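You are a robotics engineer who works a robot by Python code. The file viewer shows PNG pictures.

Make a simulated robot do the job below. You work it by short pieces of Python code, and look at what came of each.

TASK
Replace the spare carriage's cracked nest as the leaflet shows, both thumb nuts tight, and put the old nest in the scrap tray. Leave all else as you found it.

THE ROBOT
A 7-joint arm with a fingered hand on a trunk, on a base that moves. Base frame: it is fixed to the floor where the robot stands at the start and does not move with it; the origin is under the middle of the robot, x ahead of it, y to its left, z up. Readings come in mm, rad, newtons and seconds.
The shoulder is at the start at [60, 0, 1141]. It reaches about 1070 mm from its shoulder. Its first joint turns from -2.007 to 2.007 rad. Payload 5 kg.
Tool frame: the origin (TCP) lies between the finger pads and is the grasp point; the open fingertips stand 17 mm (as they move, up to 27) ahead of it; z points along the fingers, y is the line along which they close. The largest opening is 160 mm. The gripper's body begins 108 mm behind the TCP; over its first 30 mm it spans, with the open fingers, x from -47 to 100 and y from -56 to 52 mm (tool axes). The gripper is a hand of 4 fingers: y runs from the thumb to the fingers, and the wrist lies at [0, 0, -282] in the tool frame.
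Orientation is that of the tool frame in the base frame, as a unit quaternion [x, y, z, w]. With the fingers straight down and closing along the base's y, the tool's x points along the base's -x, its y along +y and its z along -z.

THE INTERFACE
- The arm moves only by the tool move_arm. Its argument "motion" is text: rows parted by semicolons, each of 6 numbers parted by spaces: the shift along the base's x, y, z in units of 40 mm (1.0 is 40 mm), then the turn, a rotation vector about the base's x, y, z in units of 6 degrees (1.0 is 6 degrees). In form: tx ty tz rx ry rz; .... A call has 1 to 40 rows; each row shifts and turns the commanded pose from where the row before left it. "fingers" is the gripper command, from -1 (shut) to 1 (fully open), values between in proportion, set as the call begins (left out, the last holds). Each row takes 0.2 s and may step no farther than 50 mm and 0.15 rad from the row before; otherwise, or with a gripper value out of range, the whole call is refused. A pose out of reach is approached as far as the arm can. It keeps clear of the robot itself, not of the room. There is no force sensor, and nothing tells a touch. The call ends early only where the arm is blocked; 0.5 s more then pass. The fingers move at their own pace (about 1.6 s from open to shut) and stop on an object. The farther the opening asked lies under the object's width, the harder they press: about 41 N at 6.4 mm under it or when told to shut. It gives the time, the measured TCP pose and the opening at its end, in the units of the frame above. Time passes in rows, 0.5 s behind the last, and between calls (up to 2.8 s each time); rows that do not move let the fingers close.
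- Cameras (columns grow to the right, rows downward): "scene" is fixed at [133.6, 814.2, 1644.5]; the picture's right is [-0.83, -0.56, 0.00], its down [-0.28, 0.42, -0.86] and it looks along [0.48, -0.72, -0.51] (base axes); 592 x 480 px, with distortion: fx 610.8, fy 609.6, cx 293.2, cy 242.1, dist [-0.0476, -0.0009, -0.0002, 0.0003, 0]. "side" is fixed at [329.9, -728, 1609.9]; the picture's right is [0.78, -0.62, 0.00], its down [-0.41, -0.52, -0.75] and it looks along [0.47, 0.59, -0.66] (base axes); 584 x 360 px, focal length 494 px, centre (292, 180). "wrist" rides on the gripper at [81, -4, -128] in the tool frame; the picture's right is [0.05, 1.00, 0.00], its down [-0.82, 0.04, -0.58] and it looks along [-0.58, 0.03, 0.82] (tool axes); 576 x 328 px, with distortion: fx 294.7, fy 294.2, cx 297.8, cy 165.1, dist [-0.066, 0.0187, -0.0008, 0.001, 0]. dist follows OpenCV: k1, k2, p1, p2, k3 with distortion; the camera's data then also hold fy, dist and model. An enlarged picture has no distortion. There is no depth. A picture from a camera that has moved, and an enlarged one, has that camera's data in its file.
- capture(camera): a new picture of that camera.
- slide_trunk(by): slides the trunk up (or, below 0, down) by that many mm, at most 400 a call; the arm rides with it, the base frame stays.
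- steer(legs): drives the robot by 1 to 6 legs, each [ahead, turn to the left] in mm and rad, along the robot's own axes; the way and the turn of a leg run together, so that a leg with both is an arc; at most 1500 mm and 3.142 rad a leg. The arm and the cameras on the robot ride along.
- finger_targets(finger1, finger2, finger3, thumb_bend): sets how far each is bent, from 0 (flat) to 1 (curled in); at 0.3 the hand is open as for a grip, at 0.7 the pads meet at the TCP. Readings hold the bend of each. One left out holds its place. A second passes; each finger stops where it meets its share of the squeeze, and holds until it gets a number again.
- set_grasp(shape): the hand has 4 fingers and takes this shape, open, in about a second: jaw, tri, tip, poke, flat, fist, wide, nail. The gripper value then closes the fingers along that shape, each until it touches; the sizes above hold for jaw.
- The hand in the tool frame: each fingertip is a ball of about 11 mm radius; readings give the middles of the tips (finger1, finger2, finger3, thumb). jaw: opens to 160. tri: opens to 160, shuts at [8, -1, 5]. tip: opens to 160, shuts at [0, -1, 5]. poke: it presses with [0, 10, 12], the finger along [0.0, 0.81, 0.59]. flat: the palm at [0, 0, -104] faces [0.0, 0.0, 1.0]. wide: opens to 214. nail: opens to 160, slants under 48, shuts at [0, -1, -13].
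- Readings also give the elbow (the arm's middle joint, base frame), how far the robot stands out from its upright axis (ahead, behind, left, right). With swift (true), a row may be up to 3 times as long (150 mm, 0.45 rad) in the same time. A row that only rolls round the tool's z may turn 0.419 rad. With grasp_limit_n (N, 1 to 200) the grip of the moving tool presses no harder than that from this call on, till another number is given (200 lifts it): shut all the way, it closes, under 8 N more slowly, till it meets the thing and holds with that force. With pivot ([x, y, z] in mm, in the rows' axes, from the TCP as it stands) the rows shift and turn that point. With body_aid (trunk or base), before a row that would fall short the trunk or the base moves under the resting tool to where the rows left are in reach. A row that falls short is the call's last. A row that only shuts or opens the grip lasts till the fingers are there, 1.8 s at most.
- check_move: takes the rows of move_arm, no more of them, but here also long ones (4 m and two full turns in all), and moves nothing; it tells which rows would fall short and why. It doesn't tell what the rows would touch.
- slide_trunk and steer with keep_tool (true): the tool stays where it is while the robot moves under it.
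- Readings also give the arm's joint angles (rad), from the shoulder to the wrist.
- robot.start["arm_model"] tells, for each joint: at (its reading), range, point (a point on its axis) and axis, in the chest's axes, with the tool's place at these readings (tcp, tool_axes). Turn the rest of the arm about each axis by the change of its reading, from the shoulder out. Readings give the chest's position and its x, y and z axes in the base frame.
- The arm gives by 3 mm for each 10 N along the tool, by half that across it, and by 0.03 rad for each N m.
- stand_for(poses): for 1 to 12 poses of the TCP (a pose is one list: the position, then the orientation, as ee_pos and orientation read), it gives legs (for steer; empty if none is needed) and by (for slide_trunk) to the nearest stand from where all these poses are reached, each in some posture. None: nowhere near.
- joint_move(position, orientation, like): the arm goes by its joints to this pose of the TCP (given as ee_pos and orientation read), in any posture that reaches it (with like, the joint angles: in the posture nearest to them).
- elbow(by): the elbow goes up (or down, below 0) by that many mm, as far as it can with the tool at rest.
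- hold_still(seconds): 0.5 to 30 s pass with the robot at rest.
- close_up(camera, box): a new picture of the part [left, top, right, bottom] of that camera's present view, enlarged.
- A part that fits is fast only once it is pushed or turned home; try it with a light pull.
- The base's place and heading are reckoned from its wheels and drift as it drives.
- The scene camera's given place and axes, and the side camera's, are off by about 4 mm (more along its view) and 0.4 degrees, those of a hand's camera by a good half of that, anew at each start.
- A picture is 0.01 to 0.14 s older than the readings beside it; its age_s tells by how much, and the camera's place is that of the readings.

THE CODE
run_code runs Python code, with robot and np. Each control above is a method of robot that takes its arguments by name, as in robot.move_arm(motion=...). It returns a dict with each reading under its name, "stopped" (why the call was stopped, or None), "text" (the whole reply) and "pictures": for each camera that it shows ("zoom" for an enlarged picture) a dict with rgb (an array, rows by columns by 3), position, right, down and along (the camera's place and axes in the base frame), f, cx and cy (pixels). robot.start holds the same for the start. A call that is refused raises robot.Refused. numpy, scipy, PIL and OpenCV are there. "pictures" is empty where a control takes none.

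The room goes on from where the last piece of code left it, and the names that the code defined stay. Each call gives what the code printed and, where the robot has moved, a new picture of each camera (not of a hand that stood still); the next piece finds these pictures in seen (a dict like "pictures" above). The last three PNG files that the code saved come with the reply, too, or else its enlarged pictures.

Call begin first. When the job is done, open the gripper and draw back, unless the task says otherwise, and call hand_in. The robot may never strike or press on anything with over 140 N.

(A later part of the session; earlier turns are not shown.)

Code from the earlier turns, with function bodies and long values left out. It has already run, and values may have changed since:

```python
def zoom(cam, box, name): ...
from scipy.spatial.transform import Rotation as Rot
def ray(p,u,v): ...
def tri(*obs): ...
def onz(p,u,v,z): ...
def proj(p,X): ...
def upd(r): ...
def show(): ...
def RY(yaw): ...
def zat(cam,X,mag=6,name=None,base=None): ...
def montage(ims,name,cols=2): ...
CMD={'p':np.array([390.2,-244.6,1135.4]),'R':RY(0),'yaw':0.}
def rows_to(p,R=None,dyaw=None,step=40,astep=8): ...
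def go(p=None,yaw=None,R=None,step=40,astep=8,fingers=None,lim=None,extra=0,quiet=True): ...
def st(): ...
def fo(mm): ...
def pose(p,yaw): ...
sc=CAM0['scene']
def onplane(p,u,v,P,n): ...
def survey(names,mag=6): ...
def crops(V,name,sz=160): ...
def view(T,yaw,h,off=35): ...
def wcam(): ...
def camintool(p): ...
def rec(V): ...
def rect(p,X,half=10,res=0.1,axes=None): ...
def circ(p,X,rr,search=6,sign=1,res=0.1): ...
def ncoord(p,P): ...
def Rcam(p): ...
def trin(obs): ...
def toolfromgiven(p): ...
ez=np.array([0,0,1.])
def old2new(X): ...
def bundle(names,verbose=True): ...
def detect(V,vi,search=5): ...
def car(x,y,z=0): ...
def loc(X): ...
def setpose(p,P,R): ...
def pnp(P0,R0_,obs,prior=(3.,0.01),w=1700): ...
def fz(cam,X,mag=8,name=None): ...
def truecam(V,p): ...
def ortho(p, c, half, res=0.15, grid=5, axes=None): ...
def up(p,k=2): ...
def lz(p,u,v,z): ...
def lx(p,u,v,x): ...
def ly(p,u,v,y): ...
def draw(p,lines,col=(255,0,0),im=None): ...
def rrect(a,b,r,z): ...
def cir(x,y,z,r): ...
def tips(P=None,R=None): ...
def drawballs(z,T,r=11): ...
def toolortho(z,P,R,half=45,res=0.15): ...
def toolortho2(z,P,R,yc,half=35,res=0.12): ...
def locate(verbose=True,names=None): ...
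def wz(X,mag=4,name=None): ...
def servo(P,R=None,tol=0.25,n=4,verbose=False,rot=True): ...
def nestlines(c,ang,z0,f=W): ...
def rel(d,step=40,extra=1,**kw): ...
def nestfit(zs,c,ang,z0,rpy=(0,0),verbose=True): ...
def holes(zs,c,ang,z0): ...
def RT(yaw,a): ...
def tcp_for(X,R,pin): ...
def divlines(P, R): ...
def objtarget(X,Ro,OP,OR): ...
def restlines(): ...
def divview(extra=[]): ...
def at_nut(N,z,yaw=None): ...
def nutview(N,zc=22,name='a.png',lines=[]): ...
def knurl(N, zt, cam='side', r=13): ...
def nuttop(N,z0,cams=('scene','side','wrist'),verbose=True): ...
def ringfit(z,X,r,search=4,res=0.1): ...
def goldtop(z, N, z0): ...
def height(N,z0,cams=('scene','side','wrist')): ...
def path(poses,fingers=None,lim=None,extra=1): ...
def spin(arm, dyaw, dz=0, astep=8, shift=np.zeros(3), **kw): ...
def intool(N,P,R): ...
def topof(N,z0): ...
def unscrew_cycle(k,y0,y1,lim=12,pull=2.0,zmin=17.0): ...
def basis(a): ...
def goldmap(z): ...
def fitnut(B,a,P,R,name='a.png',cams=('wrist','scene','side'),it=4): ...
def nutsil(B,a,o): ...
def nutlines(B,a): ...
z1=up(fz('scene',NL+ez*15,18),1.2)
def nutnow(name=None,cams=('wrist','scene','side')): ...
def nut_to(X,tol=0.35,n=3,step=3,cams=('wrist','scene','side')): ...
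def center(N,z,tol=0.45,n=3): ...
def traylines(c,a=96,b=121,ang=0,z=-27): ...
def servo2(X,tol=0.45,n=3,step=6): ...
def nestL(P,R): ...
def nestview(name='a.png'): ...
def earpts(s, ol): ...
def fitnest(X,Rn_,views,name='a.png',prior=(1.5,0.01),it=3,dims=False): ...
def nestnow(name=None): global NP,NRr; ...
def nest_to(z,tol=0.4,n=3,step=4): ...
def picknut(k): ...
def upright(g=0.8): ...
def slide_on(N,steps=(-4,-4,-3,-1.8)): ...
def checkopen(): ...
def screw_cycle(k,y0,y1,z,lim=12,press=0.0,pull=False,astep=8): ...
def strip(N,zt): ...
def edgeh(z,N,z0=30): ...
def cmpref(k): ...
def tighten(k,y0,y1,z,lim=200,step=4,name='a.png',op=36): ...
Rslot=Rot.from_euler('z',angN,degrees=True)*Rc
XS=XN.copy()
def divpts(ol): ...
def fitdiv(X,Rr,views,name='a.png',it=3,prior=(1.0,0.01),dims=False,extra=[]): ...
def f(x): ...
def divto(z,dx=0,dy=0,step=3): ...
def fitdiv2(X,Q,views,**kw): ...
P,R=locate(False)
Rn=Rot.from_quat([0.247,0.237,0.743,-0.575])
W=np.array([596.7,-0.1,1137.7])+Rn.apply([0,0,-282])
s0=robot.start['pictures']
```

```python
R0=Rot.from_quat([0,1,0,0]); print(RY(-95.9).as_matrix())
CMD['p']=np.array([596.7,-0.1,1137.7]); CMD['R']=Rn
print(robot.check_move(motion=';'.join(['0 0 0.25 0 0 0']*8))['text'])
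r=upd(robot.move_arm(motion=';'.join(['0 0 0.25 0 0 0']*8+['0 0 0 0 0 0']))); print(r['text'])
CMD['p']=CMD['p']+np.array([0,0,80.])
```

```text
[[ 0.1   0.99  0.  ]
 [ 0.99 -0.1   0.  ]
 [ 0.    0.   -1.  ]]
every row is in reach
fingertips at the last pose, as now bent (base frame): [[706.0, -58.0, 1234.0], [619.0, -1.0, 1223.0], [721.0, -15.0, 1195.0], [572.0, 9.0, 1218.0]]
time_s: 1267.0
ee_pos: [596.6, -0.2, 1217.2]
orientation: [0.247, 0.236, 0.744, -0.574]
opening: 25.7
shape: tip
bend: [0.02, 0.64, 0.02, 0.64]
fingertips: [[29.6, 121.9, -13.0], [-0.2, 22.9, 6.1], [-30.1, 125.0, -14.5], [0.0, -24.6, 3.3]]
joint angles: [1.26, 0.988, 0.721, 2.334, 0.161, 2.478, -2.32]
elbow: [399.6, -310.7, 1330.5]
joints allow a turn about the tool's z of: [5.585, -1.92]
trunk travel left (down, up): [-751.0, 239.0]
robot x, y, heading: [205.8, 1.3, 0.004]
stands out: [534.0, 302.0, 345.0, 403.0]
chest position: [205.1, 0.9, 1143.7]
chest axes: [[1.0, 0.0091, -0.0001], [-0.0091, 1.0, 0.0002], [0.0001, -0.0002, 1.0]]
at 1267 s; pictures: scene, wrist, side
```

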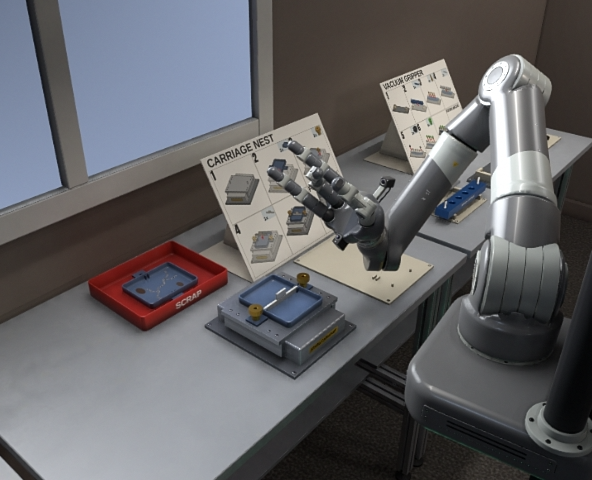

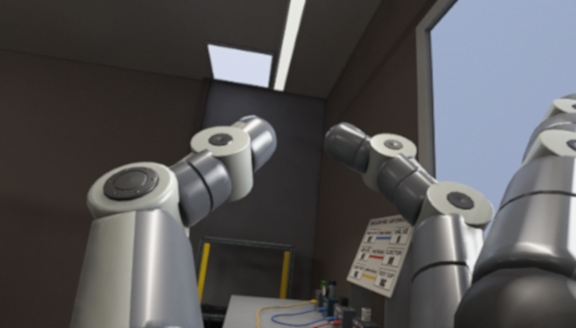

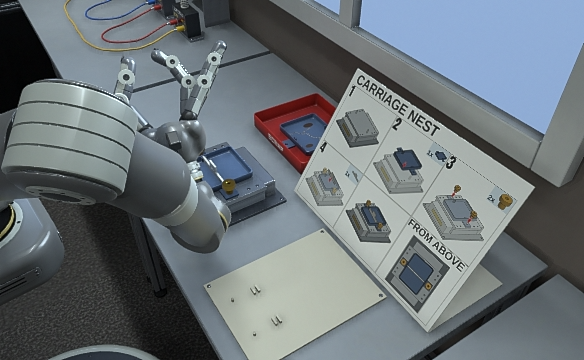

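```python
d,rv,n=rows_to(CMD['p'],RY(-95.9),None,25,4); print(d,rv,n)
for k in range(0,n+1,5):
    Rk=Rot.from_rotvec(np.radians(rv*k/n))*CMD['R']; print(k,'wrist',CMD['p']+Rk.apply([0,0,-282]),'cam',CMD['p']+Rk.apply([81,-4,-128]),'fing',CMD['p']+Rk.apply([0,135,0]))
row=' '.join('%.6f'%x for x in list(d/n/40)+list(rv/n/6))
print(robot.check_move(motion=';'.join([row]*n))['text'])
```

```text
[0. 0. 0.] [-137.75   24.82   -1.57] 35
0 wrist [ 570.05 -179.54 1001.8 ] cam [ 563.17 -140.38 1171.24] fing [ 727.88  -30.65 1226.9 ]
5 wrist [ 558.06 -241.32 1076.82] cam [ 561.32 -147.34 1223.28] fing [ 728.39  -27.66 1228.76]
10 wrist [ 551.11 -274.07 1168.84] cam [ 562.72 -136.35 1274.63] fing [ 729.01  -24.22 1229.47]
15 wrist [ 550.03 -273.85 1266.75] cam [ 567.18 -108.75 1319.11] fing [ 729.64  -20.75 1228.95]
20 wrist [ 554.96 -240.69 1358.75] cam [ 574.18  -67.87 1351.35] fing [ 730.21  -17.67 1227.25]
25 wrist [ 565.29 -178.59 1433.75] cam [ 582.87  -18.63 1367.45] fing [ 730.66  -15.34 1224.58]
30 wrist [ 579.79  -95.04 1482.7 ] cam [ 592.2    33.03 1365.49] fing [ 730.93  -14.06 1221.26]
35 wrist [ 596.7   -0.1 1499.7] cam [ 601.05   80.88 1345.7 ] fing [ 730.98  -13.98 1217.7 ]
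every row is in reach
fingertips at the last pose, as now bent (base frame): [[720.0, 18.0, 1230.0], [619.0, -2.0, 1211.0], [716.0, -42.0, 1232.0], [571.0, 3.0, 1213.0]]
at 1267 s; pictures: scene, wrist, side
```

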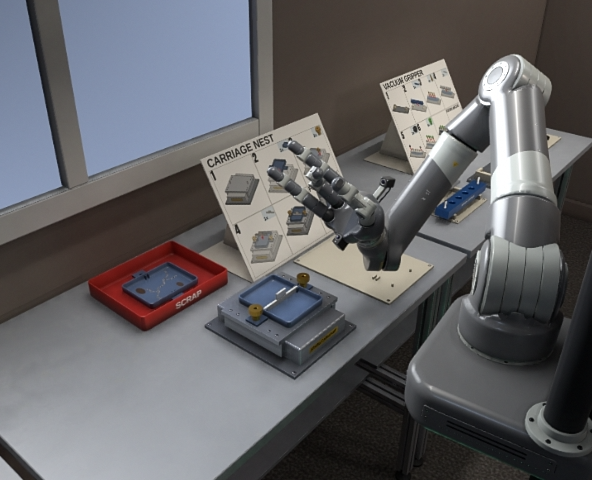

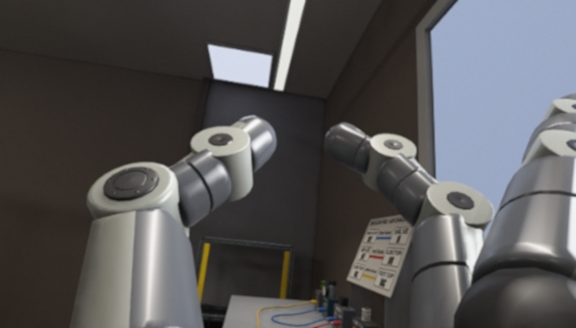

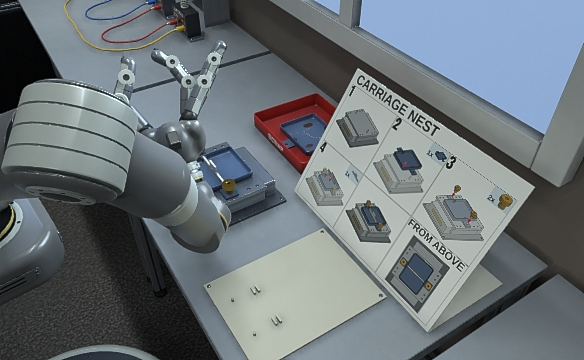

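```python
Rh=Rot.from_rotvec(np.radians(rv*0.45))*CMD['R']
r=go(R=Rh,astep=4,extra=1); st(); print(r['elbow'])
```

```text
t 1270.7 pos [ 595.7    0.5 1217.6] err [-1.   0.6 -0.1] yaw -95.9 aerr [ 0.16 -0.12 -0.07] open 25.7 J [1.194, 0.119, 0.445, 2.225, 0.183, 2.215, -1.747] roll [4.712, -1.222] chest [205.1, 0.9, 1143.7]
[308.9, -69.0, 1522.6]
at 1271 s; pictures: scene, wrist, side
```

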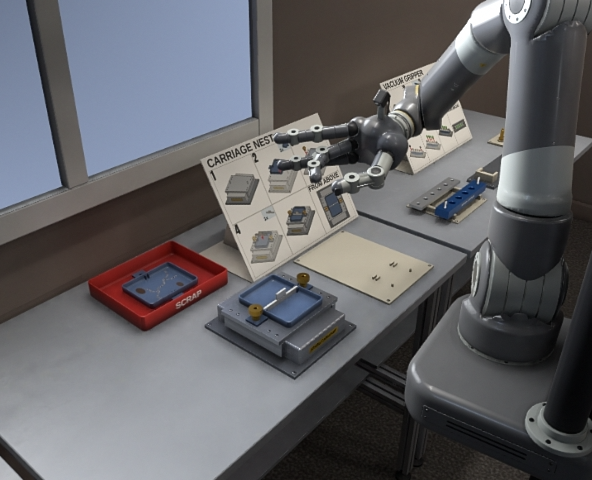

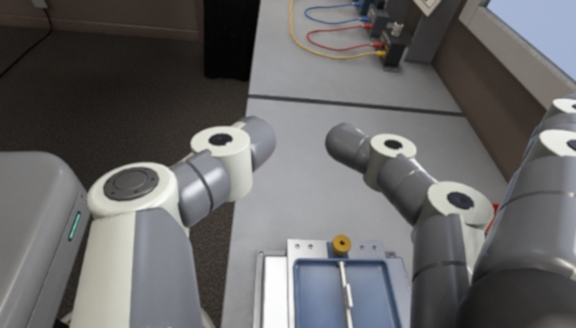

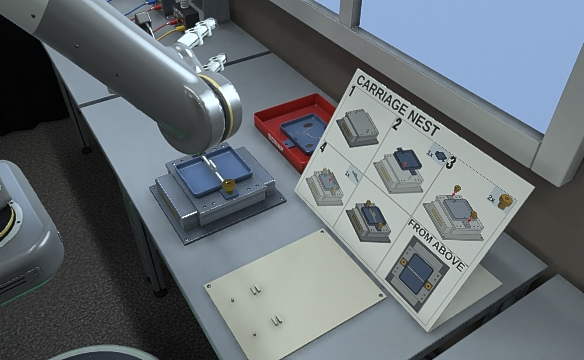

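```python
r=go(R=RY(-95.9),astep=4,extra=1); st()
go(fingers=1,lim=200,extra=9); st()
sc=robot.capture(camera='scene')['pictures']['scene']; sd=robot.capture(camera='side')['pictures']['side']
def diffim(a,b): return np.clip(np.abs(a['rgb'].astype(int)-b['rgb'].astype(int))*3,0,255).astype(np.uint8)
montage([s0['scene'],sc,diffim(s0['scene'],sc),s0['side'],sd,diffim(s0['side'],sd)],'a.png',3)
z1=robot.close_up(camera='side',box=[290,60,540,335])['pictures']['zoom']
montage([fz('scene',car(0,0,10),4.5),fz('side',car(0,0,10),4),z1,robot.close_up(camera='scene',box=[80,225,240,345])['pictures']['zoom'],robot.close_up(camera='side',box=[190,220,400,360])['pictures']['zoom'],robot.close_up(camera='scene',box=[290,215,450,335])['pictures']['zoom']],'b.png',3)
```

```text
t 1275.2 pos [ 596.5    0.1 1215.9] err [-0.2  0.2 -1.8] yaw -95.9 aerr [ 0.31 -0.34 -0.1 ] open 25.7 J [0.632, -0.316, 0.48, 2.011, -0.365, 1.691, -0.593] roll [3.491, -2.618] chest [205.0, 1.2, 1143.2]
t 1278.3 pos [ 596.4    0.2 1215.8] err [-0.3  0.3 -1.9] yaw -95.9 aerr [ 0.31 -0.34 -0.1 ] open 159.2 J [0.632, -0.316, 0.48, 2.011, -0.363, 1.691, -0.595] roll [3.491, -2.618] chest [205.0, 1.2, 1143.2]
at 1278 s; pictures: scene, wrist, side, a.png, b.png
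```

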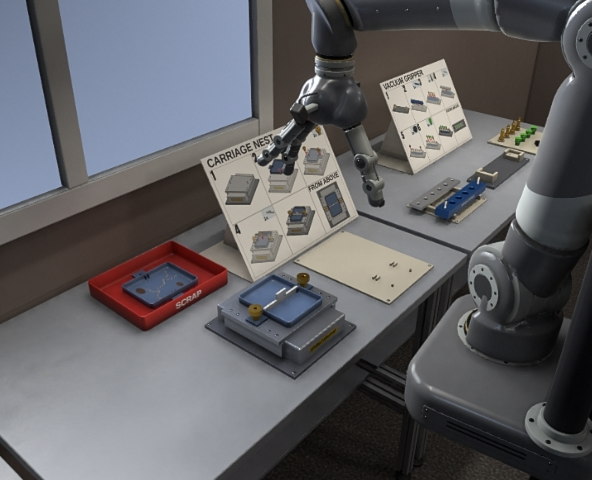

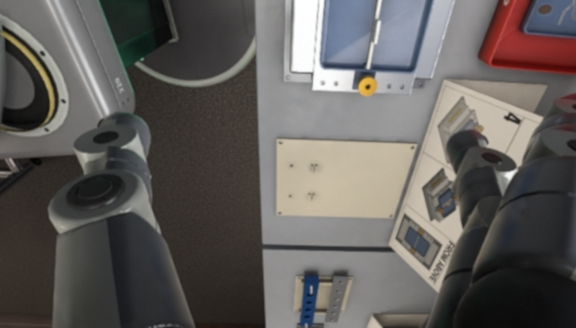

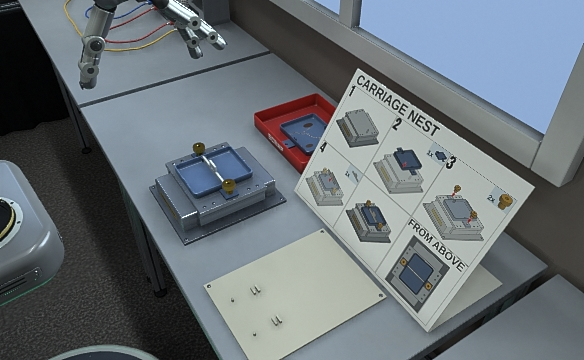

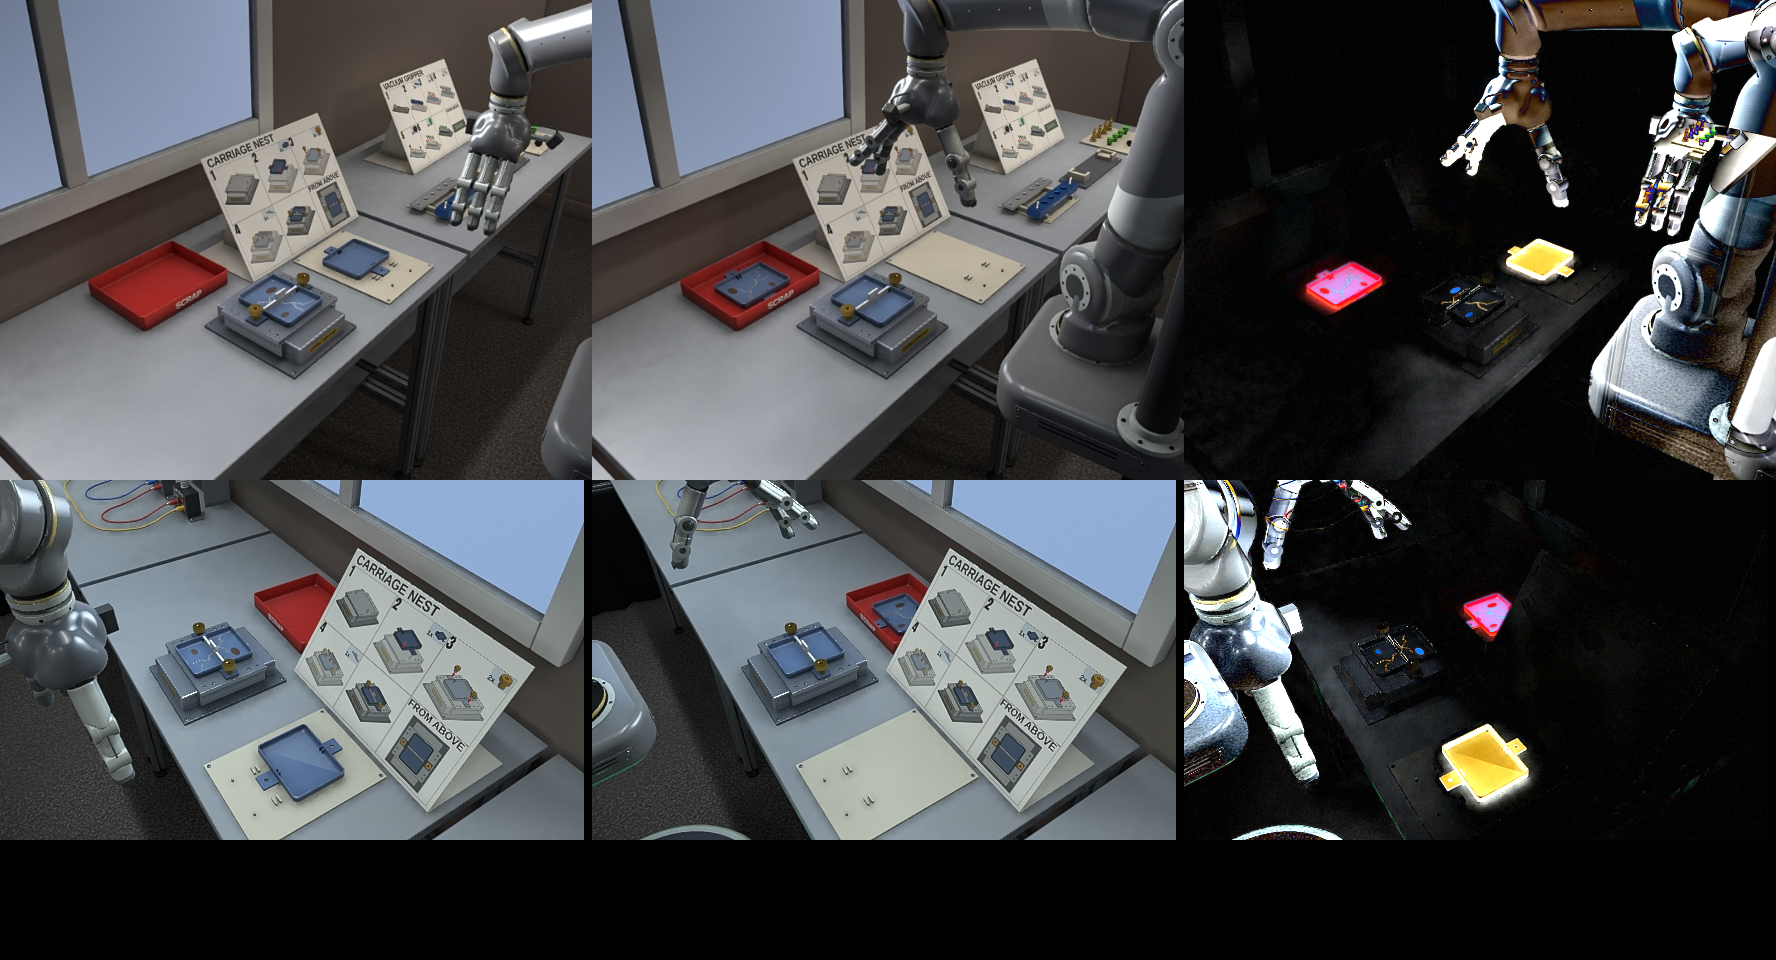

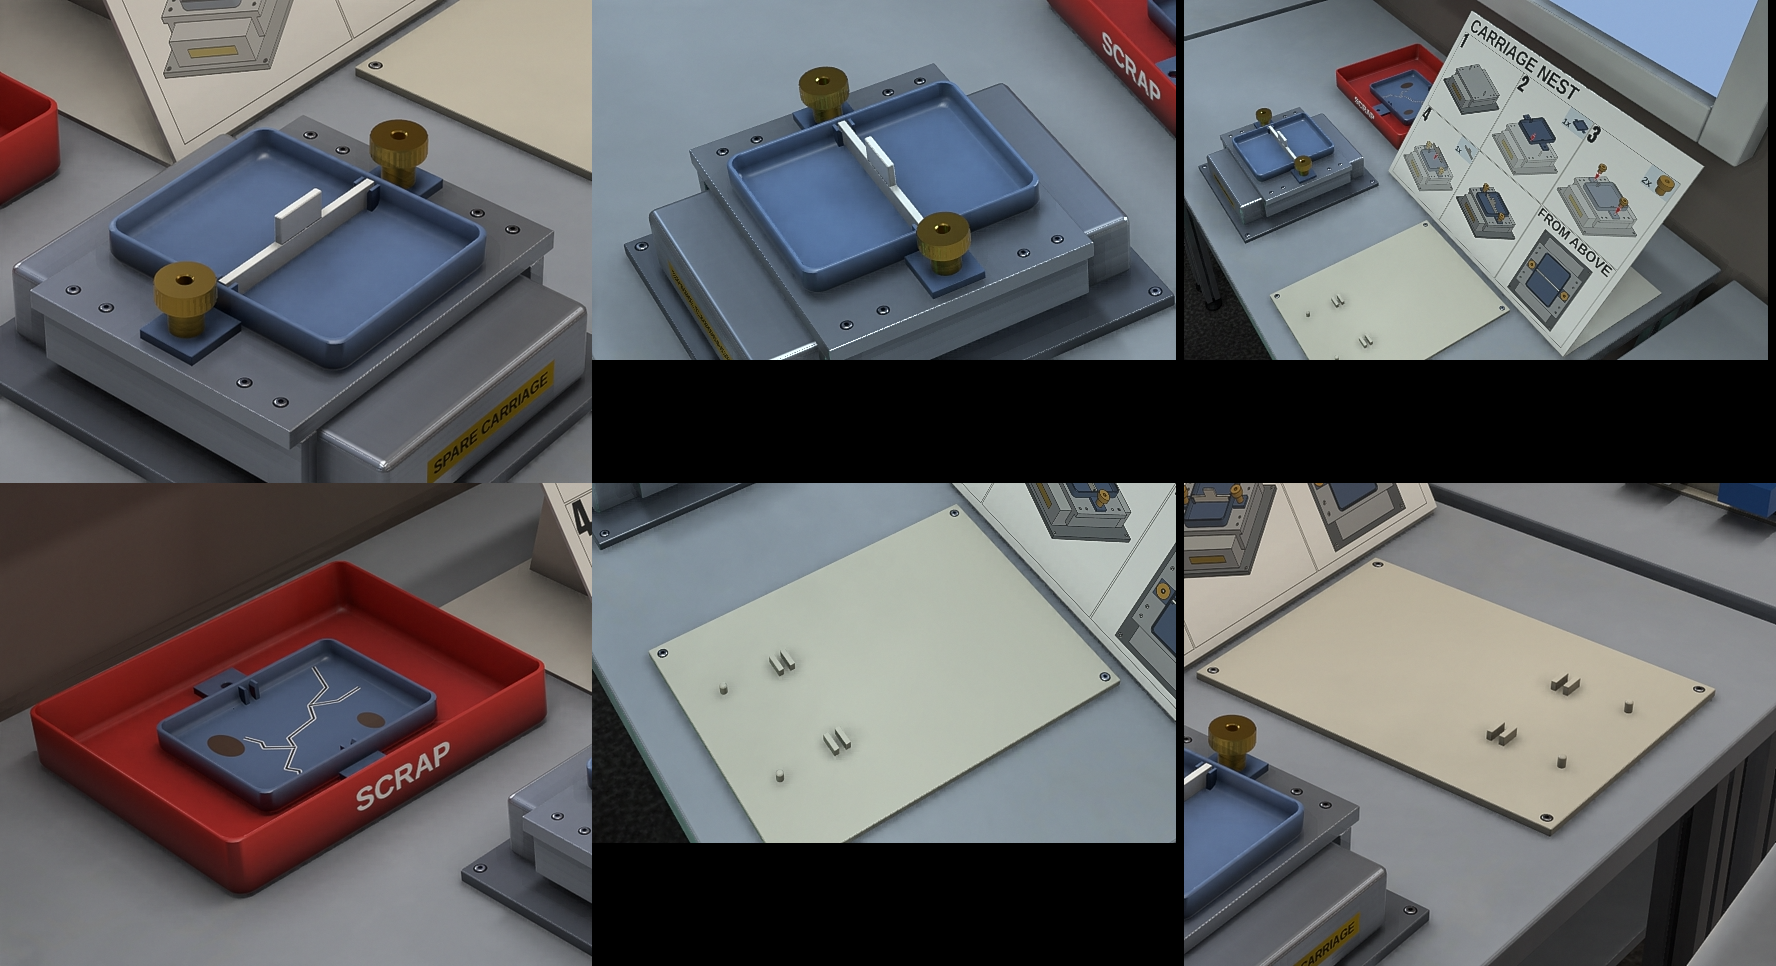

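Request:
hand_in()

```text
Handed in.
```

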